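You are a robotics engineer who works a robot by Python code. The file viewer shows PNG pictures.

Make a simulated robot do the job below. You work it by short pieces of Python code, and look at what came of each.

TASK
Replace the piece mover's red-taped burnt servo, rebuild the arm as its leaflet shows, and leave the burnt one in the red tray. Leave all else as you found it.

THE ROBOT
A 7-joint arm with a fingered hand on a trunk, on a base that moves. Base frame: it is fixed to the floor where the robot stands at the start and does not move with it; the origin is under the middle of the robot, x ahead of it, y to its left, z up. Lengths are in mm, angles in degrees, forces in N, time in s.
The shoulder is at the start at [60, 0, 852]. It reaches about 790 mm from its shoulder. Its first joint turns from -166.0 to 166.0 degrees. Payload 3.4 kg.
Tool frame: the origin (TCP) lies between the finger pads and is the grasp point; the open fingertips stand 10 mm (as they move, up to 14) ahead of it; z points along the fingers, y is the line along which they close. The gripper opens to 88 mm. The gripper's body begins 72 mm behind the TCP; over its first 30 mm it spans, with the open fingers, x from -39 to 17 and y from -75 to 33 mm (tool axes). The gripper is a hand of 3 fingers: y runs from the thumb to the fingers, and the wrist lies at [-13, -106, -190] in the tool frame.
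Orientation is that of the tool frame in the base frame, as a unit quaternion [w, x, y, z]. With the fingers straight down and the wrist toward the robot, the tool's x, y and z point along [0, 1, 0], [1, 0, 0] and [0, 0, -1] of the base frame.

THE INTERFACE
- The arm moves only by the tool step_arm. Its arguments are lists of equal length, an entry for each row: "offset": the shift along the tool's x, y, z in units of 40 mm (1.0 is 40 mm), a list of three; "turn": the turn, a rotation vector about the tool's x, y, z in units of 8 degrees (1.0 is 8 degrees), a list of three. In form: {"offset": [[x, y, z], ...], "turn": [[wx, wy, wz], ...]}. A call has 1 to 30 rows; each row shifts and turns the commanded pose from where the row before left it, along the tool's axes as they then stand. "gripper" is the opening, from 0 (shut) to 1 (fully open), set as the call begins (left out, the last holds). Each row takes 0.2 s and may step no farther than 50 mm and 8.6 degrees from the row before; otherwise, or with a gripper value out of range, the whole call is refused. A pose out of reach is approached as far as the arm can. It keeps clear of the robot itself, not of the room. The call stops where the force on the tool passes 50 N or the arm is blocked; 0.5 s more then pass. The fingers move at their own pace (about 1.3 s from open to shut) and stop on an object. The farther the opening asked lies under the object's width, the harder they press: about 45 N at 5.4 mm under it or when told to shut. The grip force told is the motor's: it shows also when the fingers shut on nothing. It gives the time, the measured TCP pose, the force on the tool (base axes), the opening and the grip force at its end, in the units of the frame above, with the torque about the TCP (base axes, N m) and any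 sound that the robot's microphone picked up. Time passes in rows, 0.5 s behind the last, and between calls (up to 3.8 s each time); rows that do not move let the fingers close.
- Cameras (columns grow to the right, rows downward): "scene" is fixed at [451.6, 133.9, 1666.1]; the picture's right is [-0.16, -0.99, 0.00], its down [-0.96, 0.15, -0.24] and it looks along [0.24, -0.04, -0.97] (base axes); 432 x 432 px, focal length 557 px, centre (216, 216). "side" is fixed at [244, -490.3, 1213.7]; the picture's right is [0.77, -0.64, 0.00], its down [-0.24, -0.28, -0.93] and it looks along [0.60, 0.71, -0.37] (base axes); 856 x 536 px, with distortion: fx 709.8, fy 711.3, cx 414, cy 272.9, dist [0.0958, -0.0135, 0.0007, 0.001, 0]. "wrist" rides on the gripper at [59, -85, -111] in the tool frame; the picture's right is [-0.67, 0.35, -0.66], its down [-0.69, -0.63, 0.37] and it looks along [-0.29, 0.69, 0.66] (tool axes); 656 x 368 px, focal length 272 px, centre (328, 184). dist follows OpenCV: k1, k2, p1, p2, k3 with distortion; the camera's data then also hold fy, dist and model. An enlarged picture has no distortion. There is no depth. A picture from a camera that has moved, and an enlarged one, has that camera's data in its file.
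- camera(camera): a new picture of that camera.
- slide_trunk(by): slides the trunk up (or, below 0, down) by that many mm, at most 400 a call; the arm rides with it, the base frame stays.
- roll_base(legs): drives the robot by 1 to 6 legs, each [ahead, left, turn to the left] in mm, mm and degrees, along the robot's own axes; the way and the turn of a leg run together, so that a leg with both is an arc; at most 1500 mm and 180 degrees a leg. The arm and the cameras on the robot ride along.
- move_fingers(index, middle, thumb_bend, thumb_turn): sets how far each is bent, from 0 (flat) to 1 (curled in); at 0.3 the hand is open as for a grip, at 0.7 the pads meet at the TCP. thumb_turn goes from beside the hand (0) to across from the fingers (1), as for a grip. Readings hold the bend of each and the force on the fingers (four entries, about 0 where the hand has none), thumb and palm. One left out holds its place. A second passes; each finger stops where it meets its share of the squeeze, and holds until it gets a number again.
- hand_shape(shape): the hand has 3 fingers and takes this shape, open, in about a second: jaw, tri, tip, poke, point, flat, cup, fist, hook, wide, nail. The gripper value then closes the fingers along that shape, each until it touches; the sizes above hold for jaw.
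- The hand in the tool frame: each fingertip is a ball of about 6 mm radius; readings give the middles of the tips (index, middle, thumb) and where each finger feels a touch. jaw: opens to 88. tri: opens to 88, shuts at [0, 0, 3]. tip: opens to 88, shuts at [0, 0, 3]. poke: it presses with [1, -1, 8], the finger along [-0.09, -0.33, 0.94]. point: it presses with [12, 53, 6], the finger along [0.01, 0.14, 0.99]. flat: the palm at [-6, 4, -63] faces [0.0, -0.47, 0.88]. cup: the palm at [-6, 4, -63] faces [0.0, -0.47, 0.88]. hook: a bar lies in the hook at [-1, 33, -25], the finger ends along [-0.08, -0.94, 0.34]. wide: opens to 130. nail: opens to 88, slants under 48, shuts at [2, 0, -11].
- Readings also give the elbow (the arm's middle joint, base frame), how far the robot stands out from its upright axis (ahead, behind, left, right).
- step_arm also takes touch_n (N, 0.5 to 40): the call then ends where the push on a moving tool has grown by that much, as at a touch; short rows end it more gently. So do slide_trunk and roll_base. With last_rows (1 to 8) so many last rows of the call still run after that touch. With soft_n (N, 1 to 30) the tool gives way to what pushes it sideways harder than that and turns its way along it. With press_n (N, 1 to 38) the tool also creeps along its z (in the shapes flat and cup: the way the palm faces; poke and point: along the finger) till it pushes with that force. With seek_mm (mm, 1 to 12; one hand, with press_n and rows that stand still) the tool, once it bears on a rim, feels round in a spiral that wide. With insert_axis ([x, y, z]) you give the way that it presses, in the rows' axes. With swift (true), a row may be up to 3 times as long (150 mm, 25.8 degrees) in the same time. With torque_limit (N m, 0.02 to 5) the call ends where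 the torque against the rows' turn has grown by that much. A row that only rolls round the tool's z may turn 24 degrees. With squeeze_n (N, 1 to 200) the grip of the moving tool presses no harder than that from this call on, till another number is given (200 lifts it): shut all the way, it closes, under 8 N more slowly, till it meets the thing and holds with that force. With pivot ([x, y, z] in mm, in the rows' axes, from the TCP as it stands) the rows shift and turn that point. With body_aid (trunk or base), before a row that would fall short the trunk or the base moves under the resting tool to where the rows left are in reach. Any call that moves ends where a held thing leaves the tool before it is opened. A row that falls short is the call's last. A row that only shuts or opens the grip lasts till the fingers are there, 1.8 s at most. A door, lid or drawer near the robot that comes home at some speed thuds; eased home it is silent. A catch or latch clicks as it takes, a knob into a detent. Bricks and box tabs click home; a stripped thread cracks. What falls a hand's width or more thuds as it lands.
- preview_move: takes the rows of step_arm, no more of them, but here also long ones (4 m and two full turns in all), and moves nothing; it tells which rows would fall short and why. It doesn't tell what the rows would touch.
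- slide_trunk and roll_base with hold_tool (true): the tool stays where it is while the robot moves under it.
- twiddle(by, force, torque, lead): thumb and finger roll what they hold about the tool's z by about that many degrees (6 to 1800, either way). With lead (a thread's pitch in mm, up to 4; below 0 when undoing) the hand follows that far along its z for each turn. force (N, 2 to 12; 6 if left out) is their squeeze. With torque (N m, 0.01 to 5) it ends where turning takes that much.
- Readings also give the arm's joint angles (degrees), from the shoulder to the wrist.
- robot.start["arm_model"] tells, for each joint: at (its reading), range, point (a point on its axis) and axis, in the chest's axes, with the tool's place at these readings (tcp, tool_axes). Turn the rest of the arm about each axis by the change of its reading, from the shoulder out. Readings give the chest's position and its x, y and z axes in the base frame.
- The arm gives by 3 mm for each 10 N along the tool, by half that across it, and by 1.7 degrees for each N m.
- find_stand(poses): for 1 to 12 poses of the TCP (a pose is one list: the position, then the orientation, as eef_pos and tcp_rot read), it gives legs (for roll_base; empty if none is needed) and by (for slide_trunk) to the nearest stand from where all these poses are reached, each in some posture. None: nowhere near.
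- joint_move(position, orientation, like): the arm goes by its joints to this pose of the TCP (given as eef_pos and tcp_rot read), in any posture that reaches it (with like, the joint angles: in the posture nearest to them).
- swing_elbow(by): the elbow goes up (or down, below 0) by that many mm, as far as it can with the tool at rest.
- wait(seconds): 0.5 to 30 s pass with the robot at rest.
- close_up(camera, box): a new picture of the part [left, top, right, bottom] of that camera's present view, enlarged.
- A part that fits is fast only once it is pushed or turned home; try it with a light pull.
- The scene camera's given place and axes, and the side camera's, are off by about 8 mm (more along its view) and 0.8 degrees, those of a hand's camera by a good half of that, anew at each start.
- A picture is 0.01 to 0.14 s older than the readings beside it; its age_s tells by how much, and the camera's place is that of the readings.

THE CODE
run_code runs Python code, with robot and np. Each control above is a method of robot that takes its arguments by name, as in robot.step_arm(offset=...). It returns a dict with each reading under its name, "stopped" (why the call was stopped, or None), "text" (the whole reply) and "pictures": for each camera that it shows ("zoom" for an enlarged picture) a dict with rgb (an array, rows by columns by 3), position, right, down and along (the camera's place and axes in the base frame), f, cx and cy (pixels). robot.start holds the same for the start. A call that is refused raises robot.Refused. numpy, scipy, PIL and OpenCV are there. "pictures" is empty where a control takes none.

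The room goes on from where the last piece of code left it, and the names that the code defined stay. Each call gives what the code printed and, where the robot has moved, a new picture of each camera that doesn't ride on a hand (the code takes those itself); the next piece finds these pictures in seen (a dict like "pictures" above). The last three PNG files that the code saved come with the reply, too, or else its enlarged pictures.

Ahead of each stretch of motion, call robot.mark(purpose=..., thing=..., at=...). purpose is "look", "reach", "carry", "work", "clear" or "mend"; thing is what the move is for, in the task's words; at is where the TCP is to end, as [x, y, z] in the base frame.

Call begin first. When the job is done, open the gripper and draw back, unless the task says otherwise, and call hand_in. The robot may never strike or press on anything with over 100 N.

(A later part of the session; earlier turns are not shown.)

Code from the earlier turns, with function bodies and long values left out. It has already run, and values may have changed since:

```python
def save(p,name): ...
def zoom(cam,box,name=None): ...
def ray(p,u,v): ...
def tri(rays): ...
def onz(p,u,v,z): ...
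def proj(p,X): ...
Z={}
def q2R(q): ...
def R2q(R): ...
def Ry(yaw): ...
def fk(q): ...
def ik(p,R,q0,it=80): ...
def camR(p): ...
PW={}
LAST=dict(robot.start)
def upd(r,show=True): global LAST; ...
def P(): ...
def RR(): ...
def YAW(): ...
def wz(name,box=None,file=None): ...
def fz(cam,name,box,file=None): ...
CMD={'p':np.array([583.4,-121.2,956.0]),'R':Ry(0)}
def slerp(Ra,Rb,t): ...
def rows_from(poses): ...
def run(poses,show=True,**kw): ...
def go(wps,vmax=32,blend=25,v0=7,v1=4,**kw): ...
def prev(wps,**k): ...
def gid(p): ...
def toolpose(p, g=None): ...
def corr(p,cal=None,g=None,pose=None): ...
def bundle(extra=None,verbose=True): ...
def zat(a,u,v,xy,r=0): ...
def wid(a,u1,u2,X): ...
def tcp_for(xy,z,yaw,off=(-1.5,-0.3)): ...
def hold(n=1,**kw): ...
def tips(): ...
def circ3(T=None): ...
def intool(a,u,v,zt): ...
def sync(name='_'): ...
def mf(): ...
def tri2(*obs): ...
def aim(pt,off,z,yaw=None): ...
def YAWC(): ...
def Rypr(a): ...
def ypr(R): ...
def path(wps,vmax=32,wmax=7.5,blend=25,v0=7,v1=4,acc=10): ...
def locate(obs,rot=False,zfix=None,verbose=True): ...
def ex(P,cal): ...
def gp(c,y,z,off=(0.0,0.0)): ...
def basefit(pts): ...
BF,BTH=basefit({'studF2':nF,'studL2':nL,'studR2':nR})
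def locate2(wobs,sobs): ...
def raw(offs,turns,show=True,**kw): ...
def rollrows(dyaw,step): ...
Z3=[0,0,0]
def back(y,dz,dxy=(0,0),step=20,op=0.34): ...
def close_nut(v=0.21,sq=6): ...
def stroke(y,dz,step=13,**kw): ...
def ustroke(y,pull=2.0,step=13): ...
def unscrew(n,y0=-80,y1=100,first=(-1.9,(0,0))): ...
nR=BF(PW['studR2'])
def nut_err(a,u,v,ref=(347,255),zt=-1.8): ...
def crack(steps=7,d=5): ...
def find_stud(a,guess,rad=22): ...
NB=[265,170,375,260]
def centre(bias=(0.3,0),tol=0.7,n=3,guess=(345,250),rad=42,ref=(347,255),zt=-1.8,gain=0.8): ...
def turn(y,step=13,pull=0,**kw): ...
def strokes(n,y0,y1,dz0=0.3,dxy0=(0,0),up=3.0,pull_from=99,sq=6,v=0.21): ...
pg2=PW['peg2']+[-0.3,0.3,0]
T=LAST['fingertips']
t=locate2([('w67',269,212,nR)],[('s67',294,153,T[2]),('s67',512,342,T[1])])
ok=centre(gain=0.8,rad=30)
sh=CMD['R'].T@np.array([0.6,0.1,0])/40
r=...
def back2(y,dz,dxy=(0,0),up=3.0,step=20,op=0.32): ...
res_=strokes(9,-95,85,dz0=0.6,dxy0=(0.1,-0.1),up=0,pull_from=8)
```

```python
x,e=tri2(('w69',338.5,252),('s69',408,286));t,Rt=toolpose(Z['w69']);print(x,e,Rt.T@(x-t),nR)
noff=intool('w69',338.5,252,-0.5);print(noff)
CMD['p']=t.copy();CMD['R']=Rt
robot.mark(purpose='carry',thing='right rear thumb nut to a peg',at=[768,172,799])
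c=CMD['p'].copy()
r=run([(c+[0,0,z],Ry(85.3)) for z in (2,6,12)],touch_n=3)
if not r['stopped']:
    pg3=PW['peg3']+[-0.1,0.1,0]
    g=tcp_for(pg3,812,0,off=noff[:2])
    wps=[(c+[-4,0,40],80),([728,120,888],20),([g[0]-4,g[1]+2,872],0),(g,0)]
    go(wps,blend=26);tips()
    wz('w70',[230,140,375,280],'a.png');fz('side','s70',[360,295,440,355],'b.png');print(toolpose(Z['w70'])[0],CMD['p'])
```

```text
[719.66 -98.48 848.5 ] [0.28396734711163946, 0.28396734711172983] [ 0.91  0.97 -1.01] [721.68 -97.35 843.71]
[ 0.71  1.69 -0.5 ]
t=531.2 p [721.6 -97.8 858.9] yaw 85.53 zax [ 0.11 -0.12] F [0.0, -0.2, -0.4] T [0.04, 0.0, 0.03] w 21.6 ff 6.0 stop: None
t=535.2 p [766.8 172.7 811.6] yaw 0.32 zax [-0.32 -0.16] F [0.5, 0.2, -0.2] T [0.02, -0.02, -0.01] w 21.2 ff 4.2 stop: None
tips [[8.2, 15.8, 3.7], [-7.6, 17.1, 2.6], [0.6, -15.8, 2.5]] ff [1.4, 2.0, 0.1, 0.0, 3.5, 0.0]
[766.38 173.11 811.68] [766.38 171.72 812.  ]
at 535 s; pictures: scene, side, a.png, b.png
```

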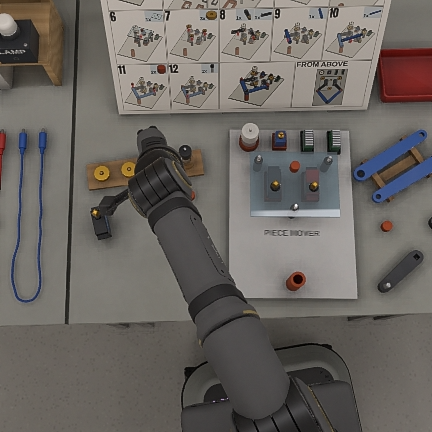

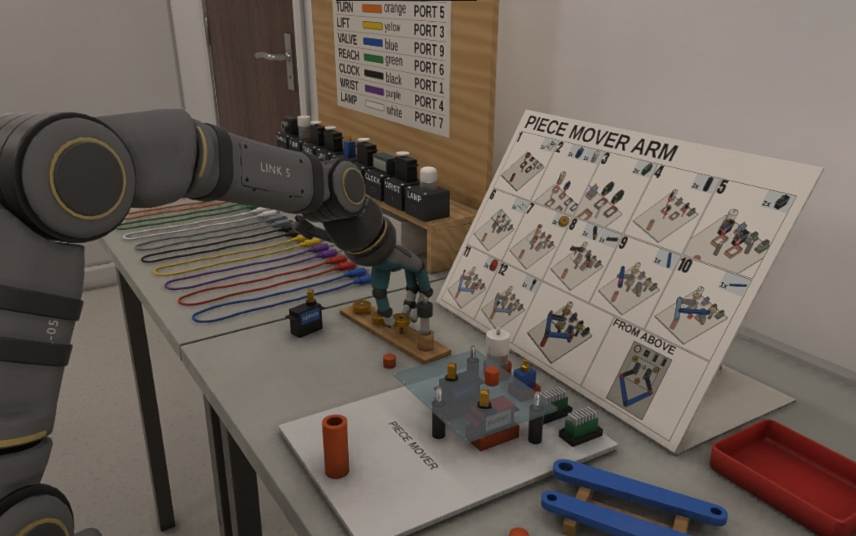

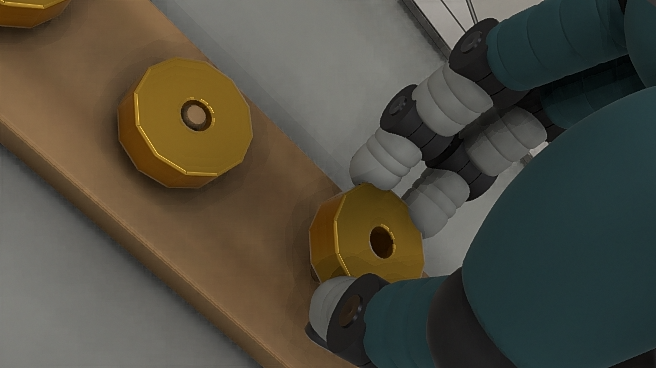

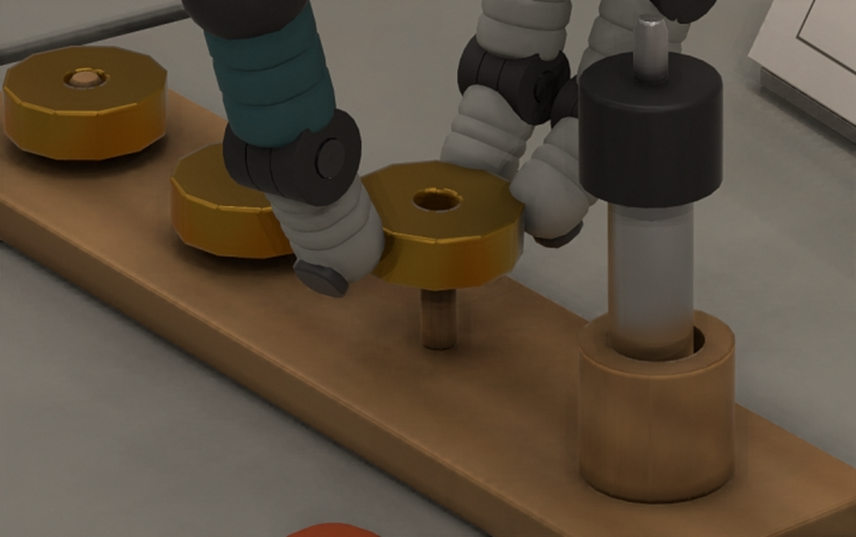

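```python
t=locate([('w70',196,113,pg2)])
x,e=tri2(('w70',382.5,241),('s70',437.5,200));print(x,e,pg3,proj(corr(Z['s70']),pg3))
d=(pg3-x)[:2];print(d)
g=CMD['p']+np.r_[d,0]
r=run([(g+[0,0,-k],Ry(0)) for k in (0.5,2.5,4.5,6.5,8.5,10.5,12.5,14.5,16.5,18)],touch_n=2);tips()
t=sync('w71f');print(t);PEG3=t.copy()
fz('side','s71',[360,295,440,355],'b.png')
if t[2]<802:
    robot.mark(purpose='clear',thing='right rear thumb nut',at=[760,172,885])
    hold(1,gripper=0.36)
    kn=BF([715.34,-32.73,846.2]);YM=-10.76+BTH;print(kn,YM)
    robot.mark(purpose='reach',thing='clear top plate by its knob',at=[float(kn[0]),float(kn[1]),842])
    wps=[(t+[-8,0,88],0),([kn[0],kn[1]+20,884],YM),(gp(kn,YM,864),YM)]
    go(wps,blend=24,gripper=0.3);tips()
    wz('w72',[235,160,375,290],'a.png');print(toolpose(Z['w72'])[0],CMD['p']);fz('side','s72',[445,335,545,400],'c.png')
```

```text
located [766.07 173.34 811.59] corr [-0.32  0.23 -0.09 -0.    0.    0.  ] res [-0.03  0.01]
[768.74 173.21 811.12] [0.07362738745879015, 0.07362738745875516] [768.07 172.42 799.44] [438.68 275.3 ]
[-0.67 -0.79]
t=537.5 p [766.2 171.7 799.5] yaw 0.32 zax [-0.32 -0.16] F [0.6, 0.7, 0.7] T [0.0, 0.01, -0.03] w 21.3 ff 4.8 stop: stopped in row 9: the force on the tool changed by as much as was asked; the commanded pose now lies on the row's line, as far along as the tool got
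STOPPED stopped in row 9: the force on the tool changed by as much as was asked; the commanded pose now lies on the row's line, as far along as the tool got
tips [[8.2, 15.8, 3.7], [-7.6, 17.1, 2.6], [0.6, -15.8, 2.5]] ff [1.6, 2.5, 0.1, 0.1, 3.6, 0.0]
[766.01 171.86 799.71]
t=538.9 p [766.2 171.7 799.7] yaw 0.32 zax [-0.24 -0.08] F [-0.8, -0.4, -0.8] T [-0.05, -0.01, 0.03] w 31.3 ff 0.1 stop: None
[717.16 -40.67 846.2 ] -10.211938484217828
t=542.0 p [715.8 -41.1 864.3] yaw -10.23 zax [0.43 0.21] F [-0.1, -0.1, 0.0] T [-0.02, 0.01, 0.0] w 28.4 ff 0.0 stop: None
tips [[8.0, 18.6, 3.2], [-8.0, 18.5, 3.4], [-0.1, -18.8, 2.4]] ff [0.0, 0.0, 0.0, 0.1, 0.1, 0.0]
[716.2  -41.35 863.89] [717.16 -40.67 864.  ]
at 542 s; pictures: scene, side, b.png, a.png, c.png
```

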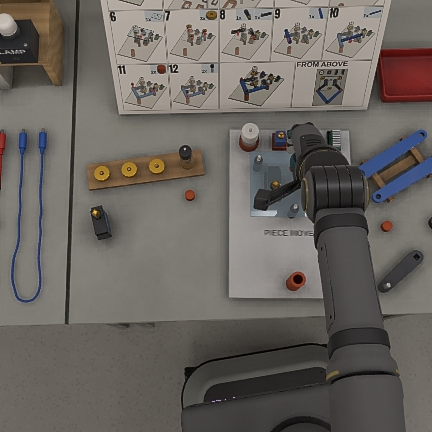

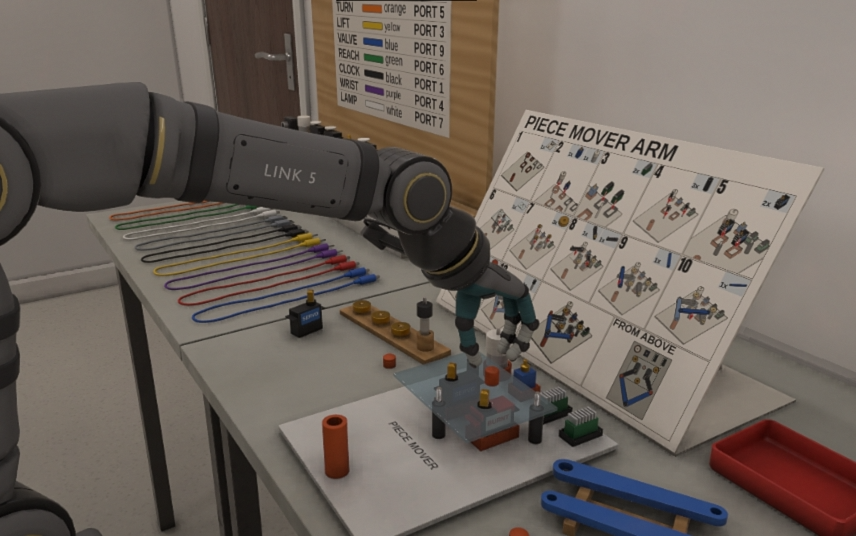

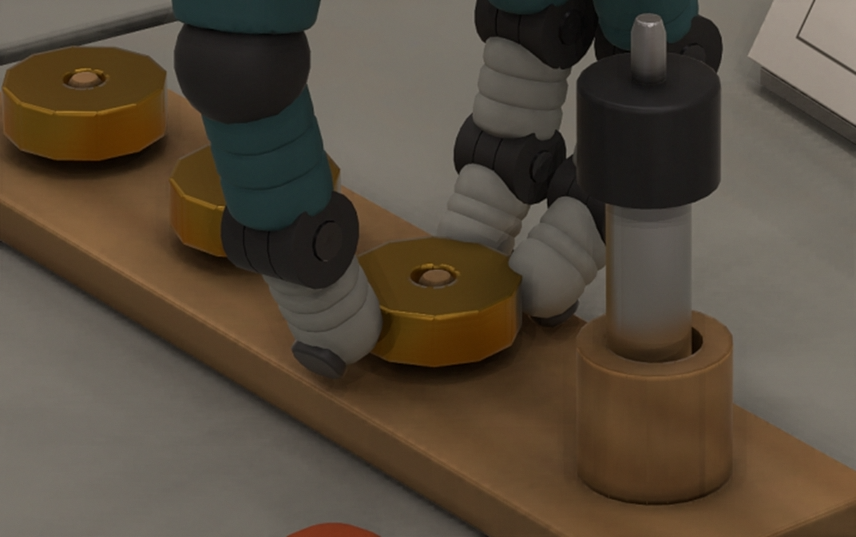

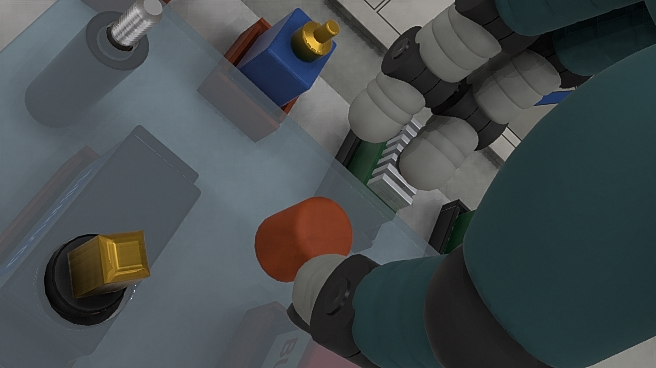

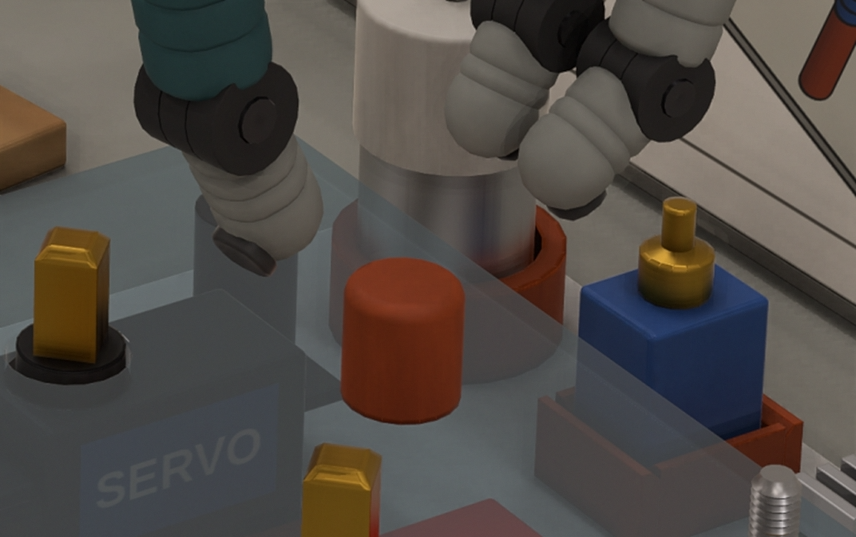

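```python
kn,e=tri2(('s72',404,285),('w72',324,231));print(kn,e)
kn=onz(corr(Z['s72']),404,285,846.2);print(kn)
T=LAST['fingertips']
t=locate2([('w72',324,231,kn)],[('s72',275,210,T[2]),('s72',566,165,T[1]),('s72',490,110,T[0])])
CMD['p']=t.copy();CMD['R']=toolpose(Z['w72'])[1]
gk=gp(kn,YM,841.6,off=(0.1,1.7))
go([(gk,YM)],vmax=8,v0=4,v1=2)
wz('w73',NB,'a.png')
r=raw([Z3]*5,[Z3]*5,gripper=0.065,squeeze_n=12);tips();print(circ3(),mf(),LAST.get('touch'))
wz('w73b',NB,'b.png');fz('side','s73',[385,335,565,450],'c.png')
```

```text
[716.72 -41.49 846.78] [0.419976878637322, 0.419976878637119]
[716.82 -40.98 846.2 ]
located [715.73 -40.35 864.05] [-0.47  1.    0.16] [-1.02  0.75 -0.58  0.56 -1.02  1.24 -1.02  1.2 ]
t=543.2 p [715.4 -40.4 842.5] yaw -10.30 zax [-0.25 -0.06] F [0.0, -0.5, 0.3] T [0.0, -0.03, 0.01] w 28.4 ff 0.1 stop: None
t=545.3 p [715.3 -40.4 842.4] yaw -10.30 zax [-0.25 -0.06] F [-0.4, 0.7, -0.2] T [-0.04, -0.03, -0.04] w 10.3 ff 11.4 stop: None
tips [[7.1, 9.0, 2.7], [-7.0, 9.2, 2.8], [1.0, -9.5, 1.9]] ff [3.9, 4.7, 0.1, 0.0, 9.1, 0.0]
(array([-0.06,  1.11]), np.float64(10.659479678202514)) [ 0.2  -0.07 -0.11] [[4.2, 6.1, 3.0], [-4.8, 6.9, 2.7], [-0.3, -6.2, 2.2]]
at 545 s; pictures: scene, side, a.png, b.png, c.png
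```

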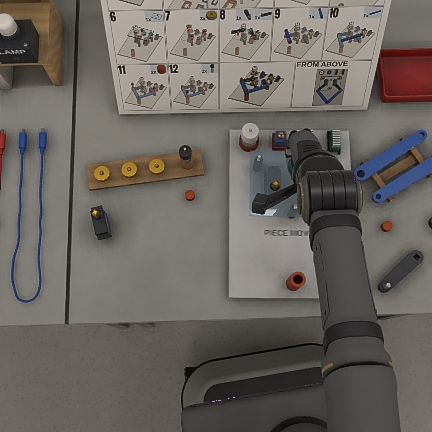

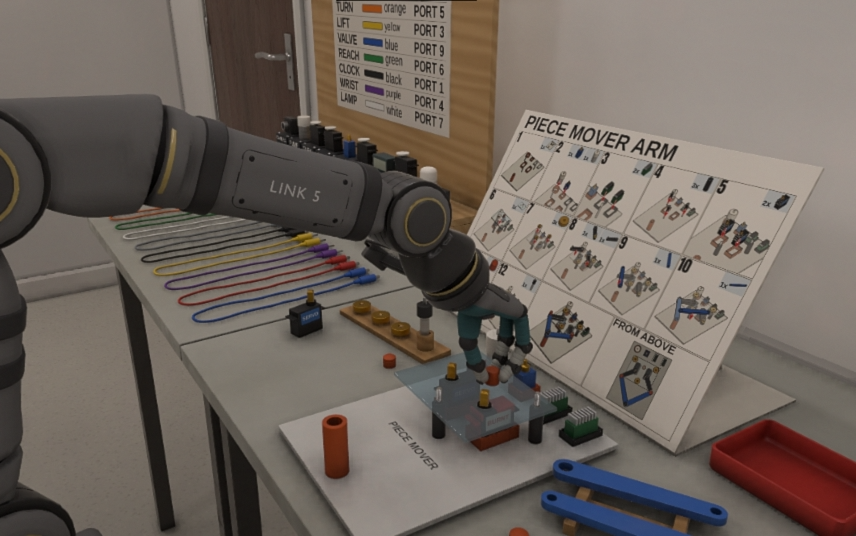

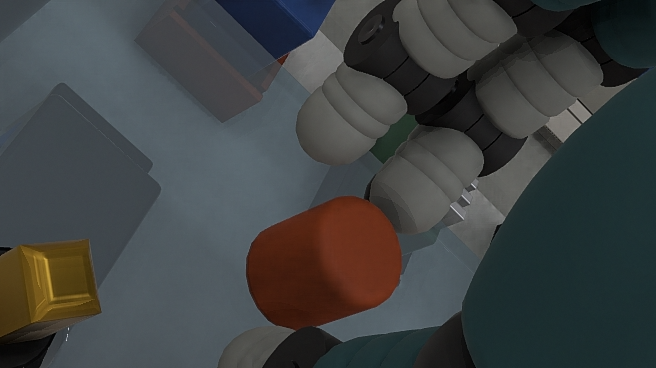

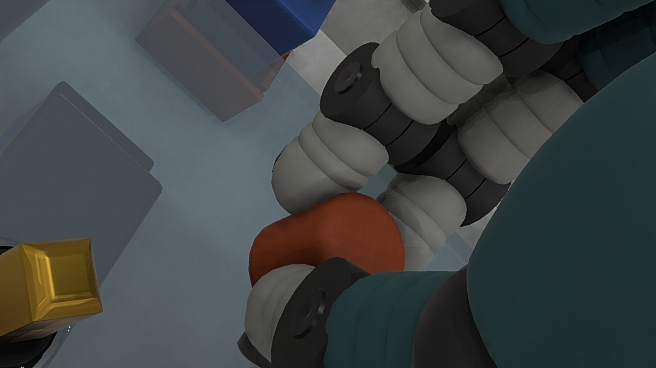

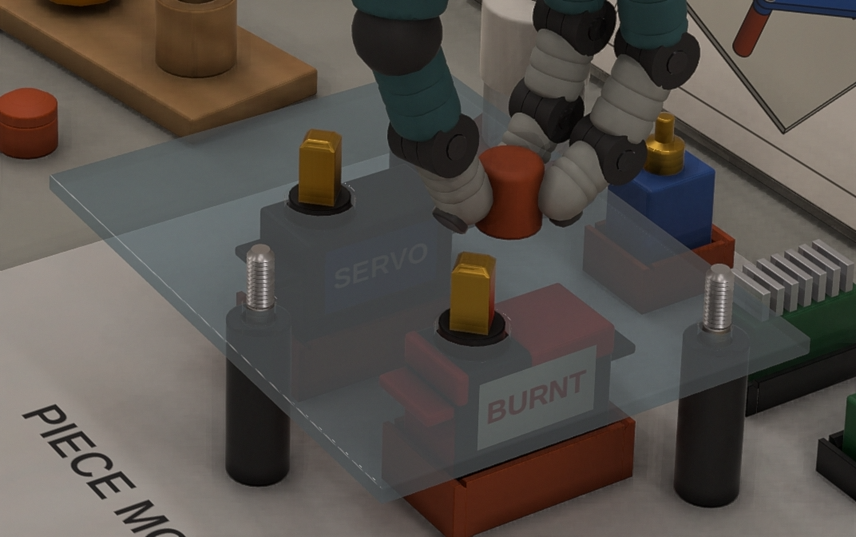

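```python
robot.mark(purpose='carry',thing='clear top plate to the table',at=[620,180,796])
GK=CMD['p'].copy();wz('w73f',None)
r=run([(GK+[0,0,z],Ry(YM)) for z in (1.5,3.5,6,9,9,9)],touch_n=4);tips();print(mf())
wz('w74',NB,'b.png');fz('side','s74',[385,335,565,450],'c.png')
```

```text
t=546.7 p [715.2 -40.6 850.4] yaw -10.30 zax [-0.25 -0.06] F [0.2, 0.1, -0.7] T [0.01, -0.04, -0.03] w 10.3 ff 11.8 stop: None
tips [[7.1, 9.0, 2.7], [-7.0, 9.2, 2.8], [1.0, -9.5, 1.9]] ff [4.1, 4.9, 0.0, 0.1, 9.1, 0.1]
[-0.22 -0.1  -0.51]
at 547 s; pictures: scene, side, b.png, c.png
```

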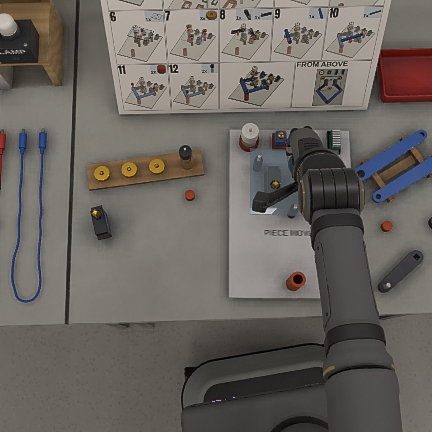

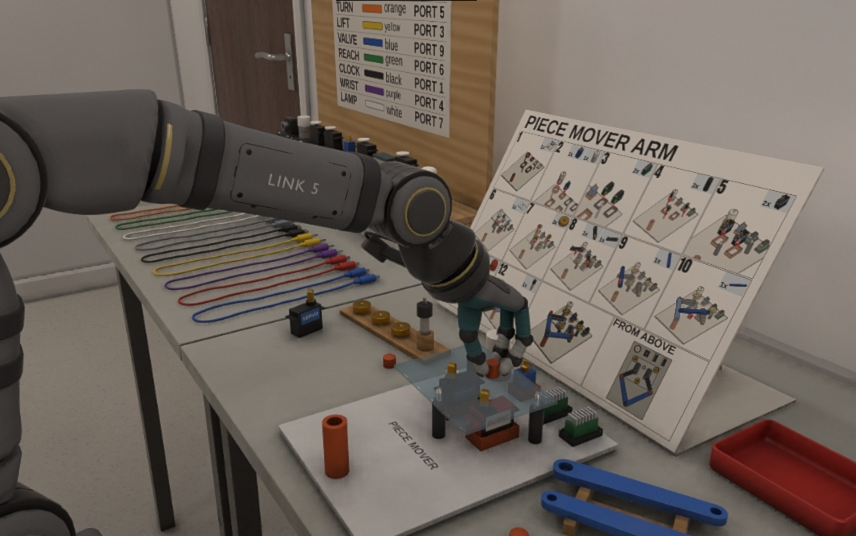

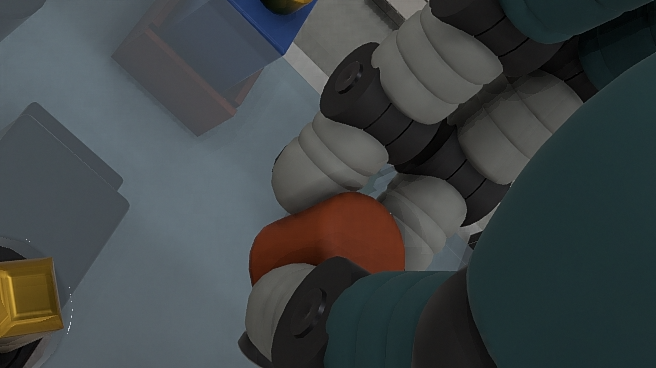

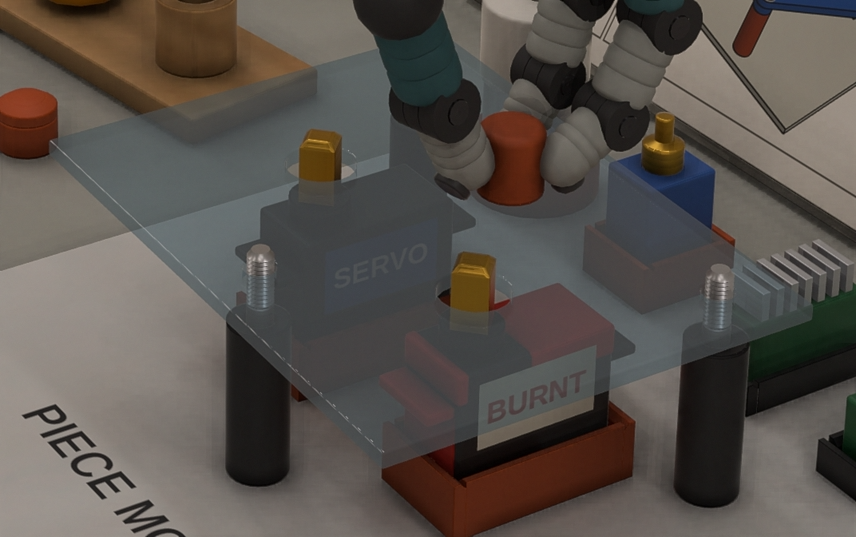

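```python
r=run([(GK+[0,0,z],Ry(YM)) for z in (12,16,21,27)],touch_n=4);tips()
if not r['stopped']:
    wz('w75',None,'a.png')
    pk=np.array([620,180.])
    go([(GK+[-4,0,44],YM),([pk[0]+10,pk[1]-20,882],YM),([*pk,806],YM)],blend=28,vmax=28);tips()
    r=run([(np.r_[pk,806-k],Ry(YM)) for k in (2,4,6,8,10,12,13.5)],touch_n=2);tips()
    t=sync('w76f');print(t);PLATE_PARK=t.copy();save(Z['w76f'],'b.png')
    fz('scene','t76',[100,180,230,310],'c.png')
```

```text
t=548.0 p [715.  -41.8 869.2] yaw -10.30 zax [-0.25 -0.06] F [0.2, 0.1, -1.1] T [0.01, -0.03, 0.02] w 8.7 ff 11.7 stop: None
tips [[7.1, 9.0, 2.7], [-7.0, 9.2, 2.8], [-0.5, -10.4, 1.9]] ff [3.8, 5.3, 0.1, 0.0, 9.2, 0.0]
t=551.3 p [620.4 180.2 806.9] yaw -10.30 zax [-0.25 -0.06] F [-0.7, -0.7, -2.0] T [-0.04, -0.02, -0.02] w 8.6 ff 12.2 stop: None
tips [[8.5, 7.7, 2.9], [-7.0, 9.2, 2.8], [-0.5, -10.4, 1.9]] ff [4.1, 5.5, 0.0, 0.1, 9.3, 0.0]
t=553.2 p [620.6 180.3 796. ] yaw -10.30 zax [-0.25 -0.06] F [-0.1, 0.6, 0.1] T [0.01, -0.01, -0.01] w 8.5 ff 12.0 stop: stopped in row 7: the force on the tool changed by as much as was asked; the commanded pose now lies on the row's line, as far along as the tool got
STOPPED stopped in row 7: the force on the tool changed by as much as was asked; the commanded pose now lies on the row's line, as far along as the tool got
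tips [[8.5, 7.7, 2.9], [-7.0, 9.2, 2.8], [-0.5, -10.4, 1.9]] ff [4.5, 6.0, 0.1, 0.1, 9.6, 0.0]
[620.47 180.49 795.56]
at 553 s; pictures: scene, side, a.png, b.png, c.png
```

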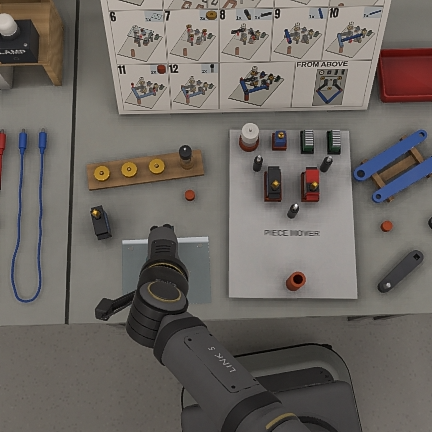

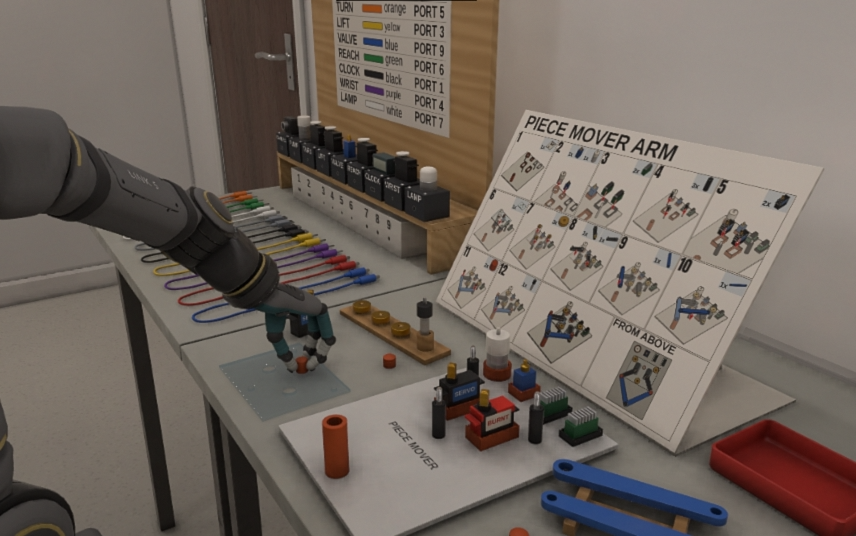

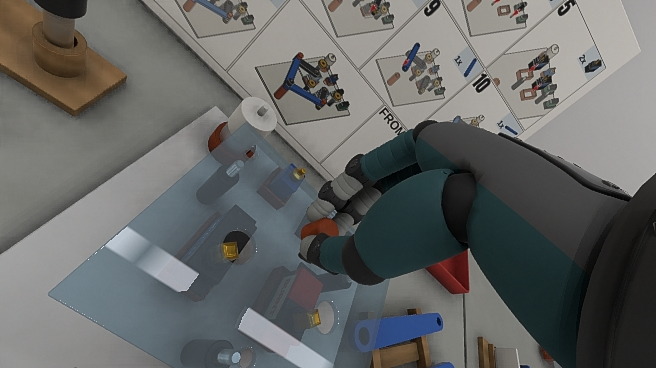

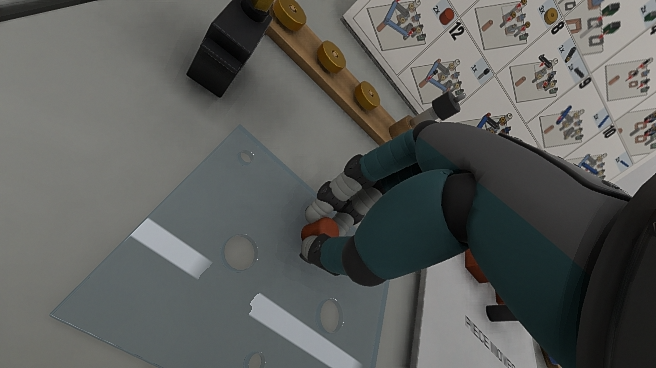

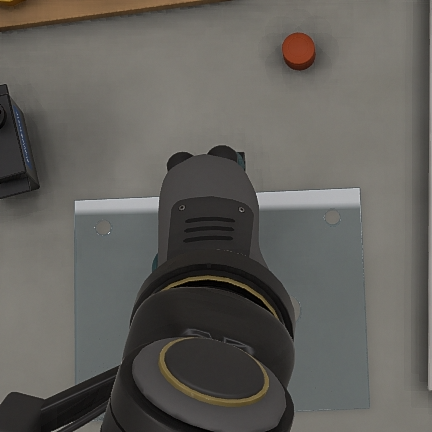

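```python
robot.mark(purpose='clear',thing='clear top plate',at=[620,180,870])
hold(1,gripper=0.3)
wz('w77',NB)
fz('scene','t77',[255,155,335,220],'a.png');fz('side','s77',[425,355,555,455],'b.png');fz('scene','t77b',[70,190,130,250],'c.png')
```

```text
t=554.5 p [620.5 180.2 795.7] yaw -10.30 zax [-0.25 -0.06] F [0.2, 0.0, -0.2] T [0.0, 0.01, 0.01] w 26.9 ff 0.1 stop: None
at 554 s; pictures: scene, side, a.png, b.png, c.png
```

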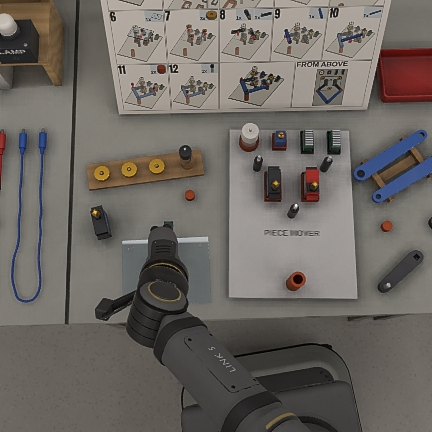

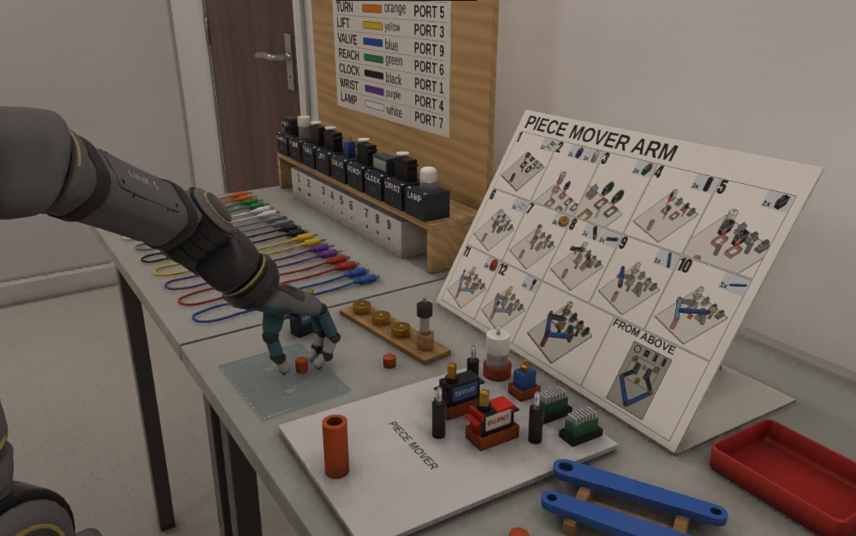

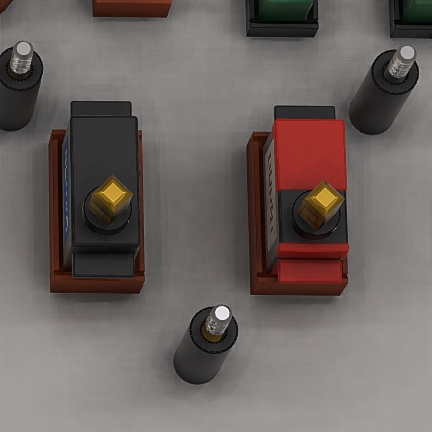

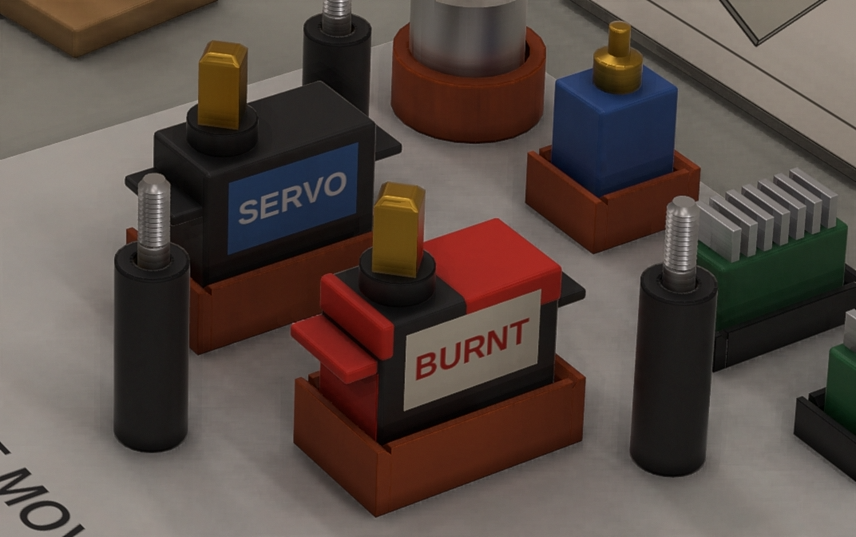

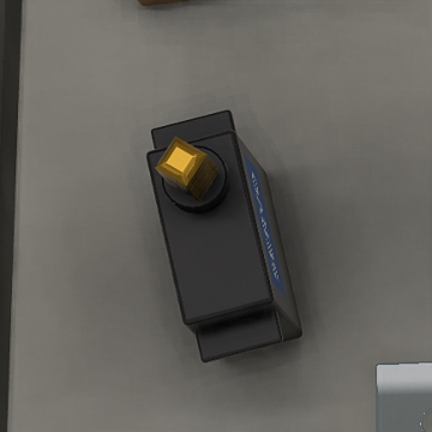

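```python
for n,o in {'BR':[('s77',560,265),('t77',345,121)],'BL':[('s77',498,218),('t77',277,120)],'FR':[('s77',393,325),('t77',348,250)],'FL':[('s77',321,275),('t77',278,249)],
 'shaftR':[('s77',401,188),('t77',325,196)],'shaftL':[('s77',224,45),('t77',114,191)],'studF':[('s77',154,177),('t77',222,312)],'studR':[('s77',682,200),('t77',408,51)],
 'pkFRb':[('s77',378,515),('t77',342,296)],'pkFLb':[('s77',294,441),('t77',250,294)],'pkFLt':[('s77',295,379),('t77',255,277)],'flange':[('s77',292,324),('t77',280,279)]}.items():
    x,e=tri2(*o);print(n,x,np.round(e,2))
c=corr(Z['t77b']);zs=781+38
cs=[onz(c,*v,zs) for v in [(147,152),(235,131),(273,300),(184,323)]];print(cs)
cs=np.array(cs);ax=(cs[0]+cs[1]-cs[2]-cs[3])/2;print('spare centre',cs.mean(0),'axis',np.degrees(np.arctan2(ax[1],ax[0])),np.linalg.norm(ax),np.linalg.norm(cs[0]-cs[1]),'shaft',onz(c,180,158,838.5))
cq=np.array([onz(c,*v,836.5) for v in [(172,137),(204,152),(187,186),(155,170)]]);d=cq[0]-cq[2];print(np.degrees(np.arctan2(d[1],d[0])),np.linalg.norm(d));d=cq[1]-cq[3];print(np.degrees(np.arctan2(d[1],d[0])),np.linalg.norm(d))
c=corr(Z['s6']);print('tray',[ (onz(c,*v,803)) for v in [(478,250),(628,179),(806,447)]], zat('s6',474,258,onz(c,468,312,781)))
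fz('side','s78',[690,405,856,536],'a.png');fz('scene','t78',[80,198,112,230],'b.png')
```

```text
BR [709.58 -79.81 826.95] [0.14 0.14]
BL [713.34 -60.54 826.29] [0.04 0.04]
FR [672.09 -73.31 826.33] [0.73 0.73]
FL [674.94 -53.02 826.04] [0.13 0.13]
shaftR [682.75 -64.79 846.7 ] [0.06 0.06]
shaftL [693.55  -6.16 847.1 ] [0.15 0.15]
studF [654.68 -29.91 843.94] [0.21 0.21]
studR [721.84 -97.44 844.19] [0.49 0.49]
pkFRb [667.04 -76.89 790.36] [0.12 0.12]
pkFLb [672.09 -49.86 789.65] [0.05 0.05]
pkFLt [673.22 -49.35 802.73] [0.64 0.64]
flange [667.77 -53.29 818.77] [0.24 0.24]
[array([702.99, 282.82, 819.  ]), array([704.61, 263.54, 819.  ]), array([666.1 , 259.73, 819.  ]), array([664.15, 279.07, 819.  ])]
spare centre [684.46 271.29 819.  ] axis 5.5884323892321675 38.86733417997117 19.3447756809204 shaft [694.88 272.47 838.5 ]
9.97381948979794 11.319691319804507
-78.07077874214119 10.879804273448835
tray [array([ 831.11, -219.44,  803.  ]), array([ 912.21, -231.49,  803.  ]), array([ 813.51, -332.85,  803.  ])] 802.7
at 554 s; pictures: a.png, b.png
```

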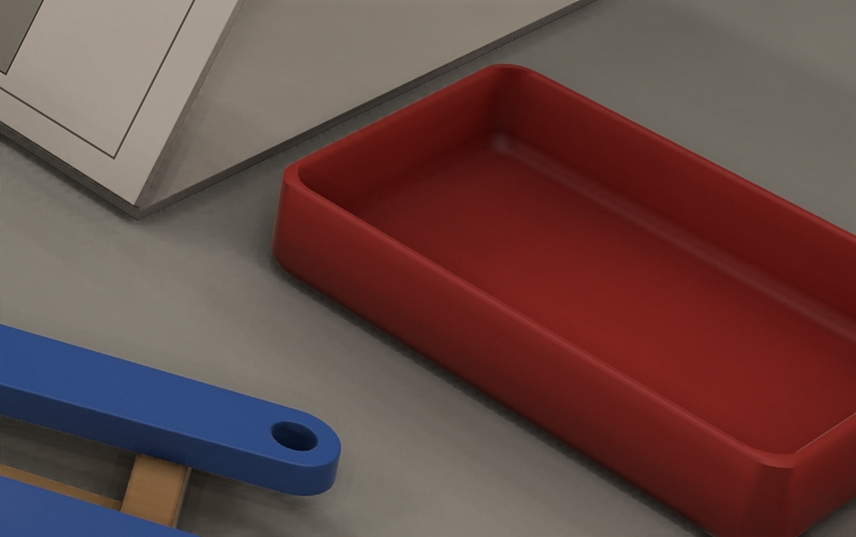

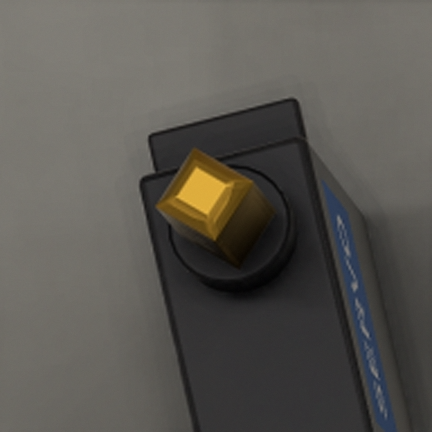

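```python
uM=np.array([np.cos(np.radians(YM)),np.sin(np.radians(YM)),0]);vM=np.array([-uM[1],uM[0],0])
SC=np.array([692.6,-66.6,826.5]);YS=YM-90
robot.mark(purpose='reach',thing='burnt servo',at=[692.6,-66.6,820])
wps=[(CMD['p']+[0,0,85],-15),([SC[0]-4,SC[1]+18,890],YS+6),(gp(SC,YS,862,off=(0,0)),YS)]
prev(wps+[(gp(SC,YS,820),YS)]);go(wps,blend=25,gripper=0.37);tips();print(LAST['joint angles'])
wz('w79',[200,150,400,330],'a.png');print(toolpose(Z['w79'])[0],CMD['p']);fz('side','s79',[425,335,555,455],'b.png')
```

```text
every row is in reach
fingertips at the last pose, as now bent (base frame): [[698.0, -87.0, 817.0], [683.0, -84.0, 817.0], [696.0, -48.0, 818.0]]
t=558.4 p [693.  -66.6 862.3] yaw -99.98 zax [0.01 0.11] F [-0.8, 0.4, 0.4] T [0.02, -0.02, -0.03] w 33.0 ff 0.0 stop: None
tips [[7.9, 22.0, 3.4], [-8.0, 22.7, 3.4], [-1.7, -23.1, 1.9]] ff [0.1, 0.1, 0.1, 0.1, 0.0, 0.0]
[-10.5, 21.0, -9.0, 80.7, -32.6, 87.6, 106.0]
[692.4  -67.19 861.7 ] [692.6 -66.6 862. ]
at 558 s; pictures: scene, side, a.png, b.png
```

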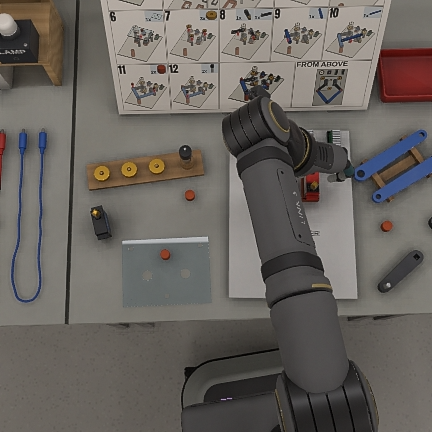

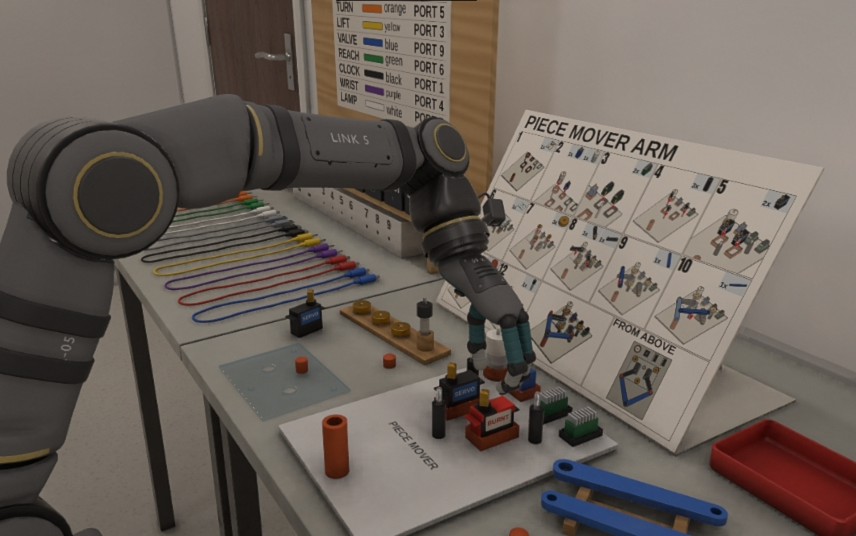

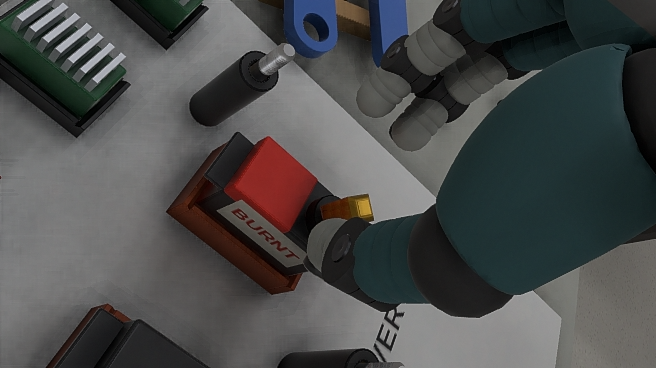

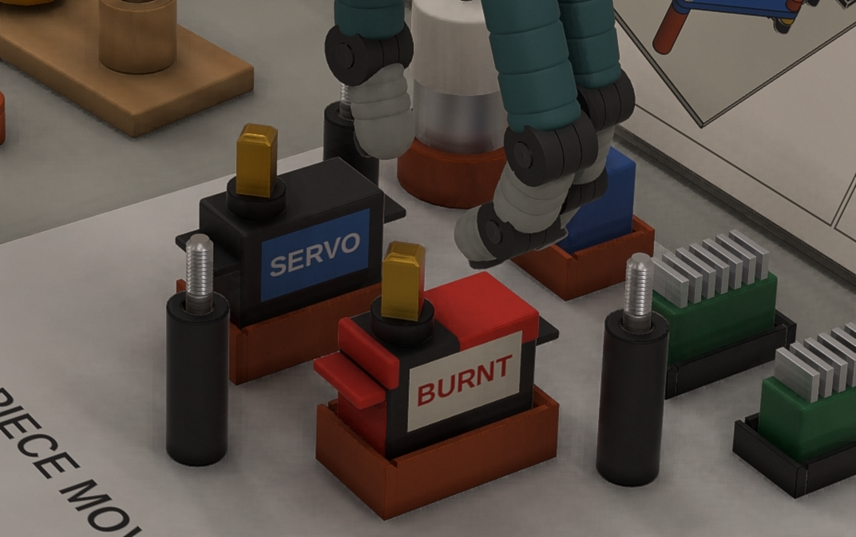

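```python
sRn=np.array([682.75,-64.79,846.5]);stR=np.array([721.8,-97.4,843.8]);stF=np.array([654.6,-29.9,843.8])
t=locate([('w79',364.5,207,sRn),('w79',289,51,stR)])
CMD['p']=t.copy();CMD['R']=toolpose(Z['w79'])[1]
GS=gp(SC,YS,820.5,off=(0,0.6))
go([(GS,YS)],vmax=12,v0=5,v1=3)
wz('w80',[200,150,400,330],'a.png')
r=raw([Z3]*3,[Z3]*3,gripper=0.0,squeeze_n=9);tips();print(mf(),LAST.get('touch'))
wz('w80b',[200,150,400,330],'b.png');print(toolpose(Z['w80b'])[0]);fz('side','s80',[445,370,545,455])
robot.mark(purpose='carry',thing='burnt servo to the red tray',at=[856,-268,817])
r=run([(GS+[0,0,z],Ry(YS)) for z in (1.5,4,8,13,18,22)],touch_n=4);tips()
wz('w81',[200,150,400,330],'c.png');fz('side','s81',[445,370,545,455])
```

```text
located [693.21 -65.79 861.69] corr [ 0.81  1.4  -0.01 -0.   -0.   -0.  ] res [-0.13  0.29  0.08 -0.26]
t=559.9 p [692.1 -66.3 820.5] yaw -99.98 zax [-0.15 -0.45] F [-0.9, -0.6, 0.0] T [0.0, 0.02, -0.04] w 33.0 ff 0.1 stop: None
t=561.4 p [691.8 -66.7 820.5] yaw -99.87 zax [-0.15 -0.45] F [-0.1, 0.3, -0.6] T [-0.01, 0.02, 0.02] w 16.9 ff 9.4 stop: None
tips [[6.0, 13.5, 3.0], [-7.6, 13.1, 2.9], [0.4, -15.0, 1.0]] ff [3.1, 4.5, 0.0, 0.0, 6.8, 0.1]
[-0.3  -0.65  0.34] [[7.7, 9.0, 3.1], [-7.1, 9.1, 2.6], [0.6, -10.2, 1.7]]
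[692.51 -68.03 820.82]
t=563.1 p [692.1 -66.7 842.8] yaw -100.10 zax [-0.12 -0.1 ] F [0.3, 0.1, 0.0] T [0.01, 0.05, 0.0] w 16.7 ff 9.1 stop: None
tips [[6.0, 13.5, 3.0], [-7.6, 13.1, 2.9], [0.9, -14.7, 1.9]] ff [3.1, 4.2, 0.1, 0.1, 7.3, 0.0]
at 563 s; pictures: scene, side, a.png, b.png, c.png
```

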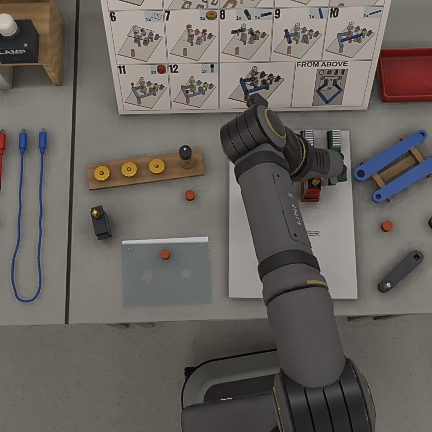

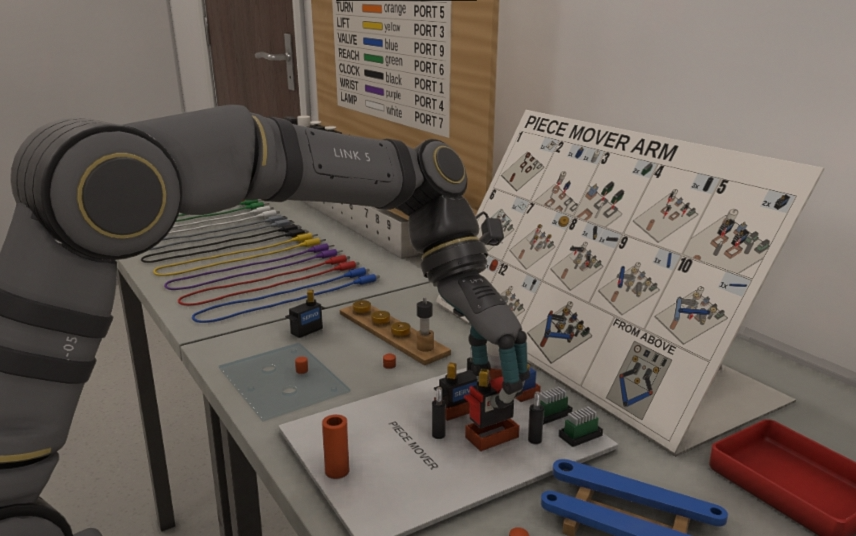

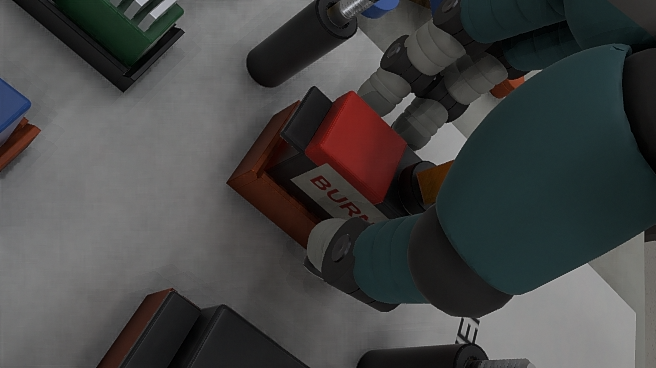

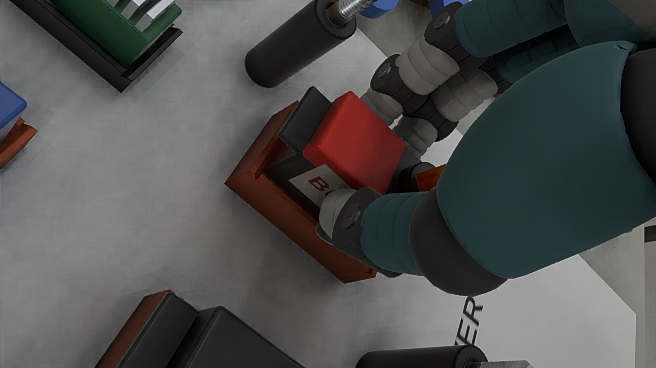

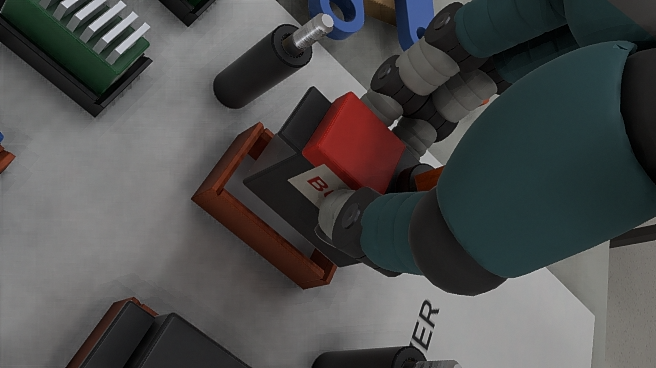

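```python
print(CMD, P(), YAWC())
```

```text
{'p': array([692.71, -66.01, 842.5 ]), 'R': array([[ 0.98, -0.18,  0.  ],
       [-0.18, -0.98,  0.  ],
       [ 0.  ,  0.  , -1.  ]])} [692.1 -66.7 842.8] -100.21193848421782
at 563 s; pictures: none, as the robot has not moved
```

```python
from PIL import Image
a=robot.camera(camera='scene')['pictures']['scene'];Image.fromarray(a['rgb']).resize((864,864)).save('a.png')
a=robot.camera(camera='side')['pictures']['side'];Image.fromarray(a['rgb']).save('b.png')
wz('w82',None,'c.png')
prev([((692.7,-66,885),-100.2),((770,-170,890),-65),((855,-268,860),-30),((855,-268,822),-30)])
print(LAST['text'])
```

```text
every row is in reach
fingertips at the last pose, as now bent (base frame): [[870.0, -270.0, 821.0], [863.0, -282.0, 821.0], [843.0, -261.0, 822.0]]
clock: 563.1
eef_pos: [692.1, -66.7, 842.8]
tcp_rot: [0.001, 0.996, -0.088, -0.001]
contact_force: [0.3, 0.1, 0.0]
torque: [0.01, 0.05, 0.0]
gripper_width: 16.7
finger_force: 9.1
shape: tri
bend: [0.63, 0.64, 0.61, 1.0]
finger forces: [3.1, 4.2, 0.1, 0.1, 7.3, 0.0]
fingertips: [[6.0, 13.5, 3.0], [-7.6, 13.1, 2.9], [0.9, -14.7, 1.9]]
touch: [[6.7, 8.3, 3.2], [-7.0, 8.6, 2.8], [-0.1, -11.4, 1.9]]
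joint angles: [-11.1, 21.7, -9.2, 83.8, -33.1, 84.8, 108.2]
elbow: [388.8, 28.4, 1079.9]
joints allow a turn about the tool's z of: [50.0, -80.0]
trunk travel left (down, up): [-324.0, 266.0]
robot x, y, heading: [202.3, 13.4, 0.1]
stands out: [584.0, 252.0, 245.0, 245.0]
chest position: [204.2, 11.1, 850.0]
chest axes: [[1.0, 0.0001, 0.0001], [-0.0001, 1.0, -0.0006], [-0.0001, 0.0006, 1.0]]
at 563 s; pictures: scene, side, a.png, b.png, c.png
```

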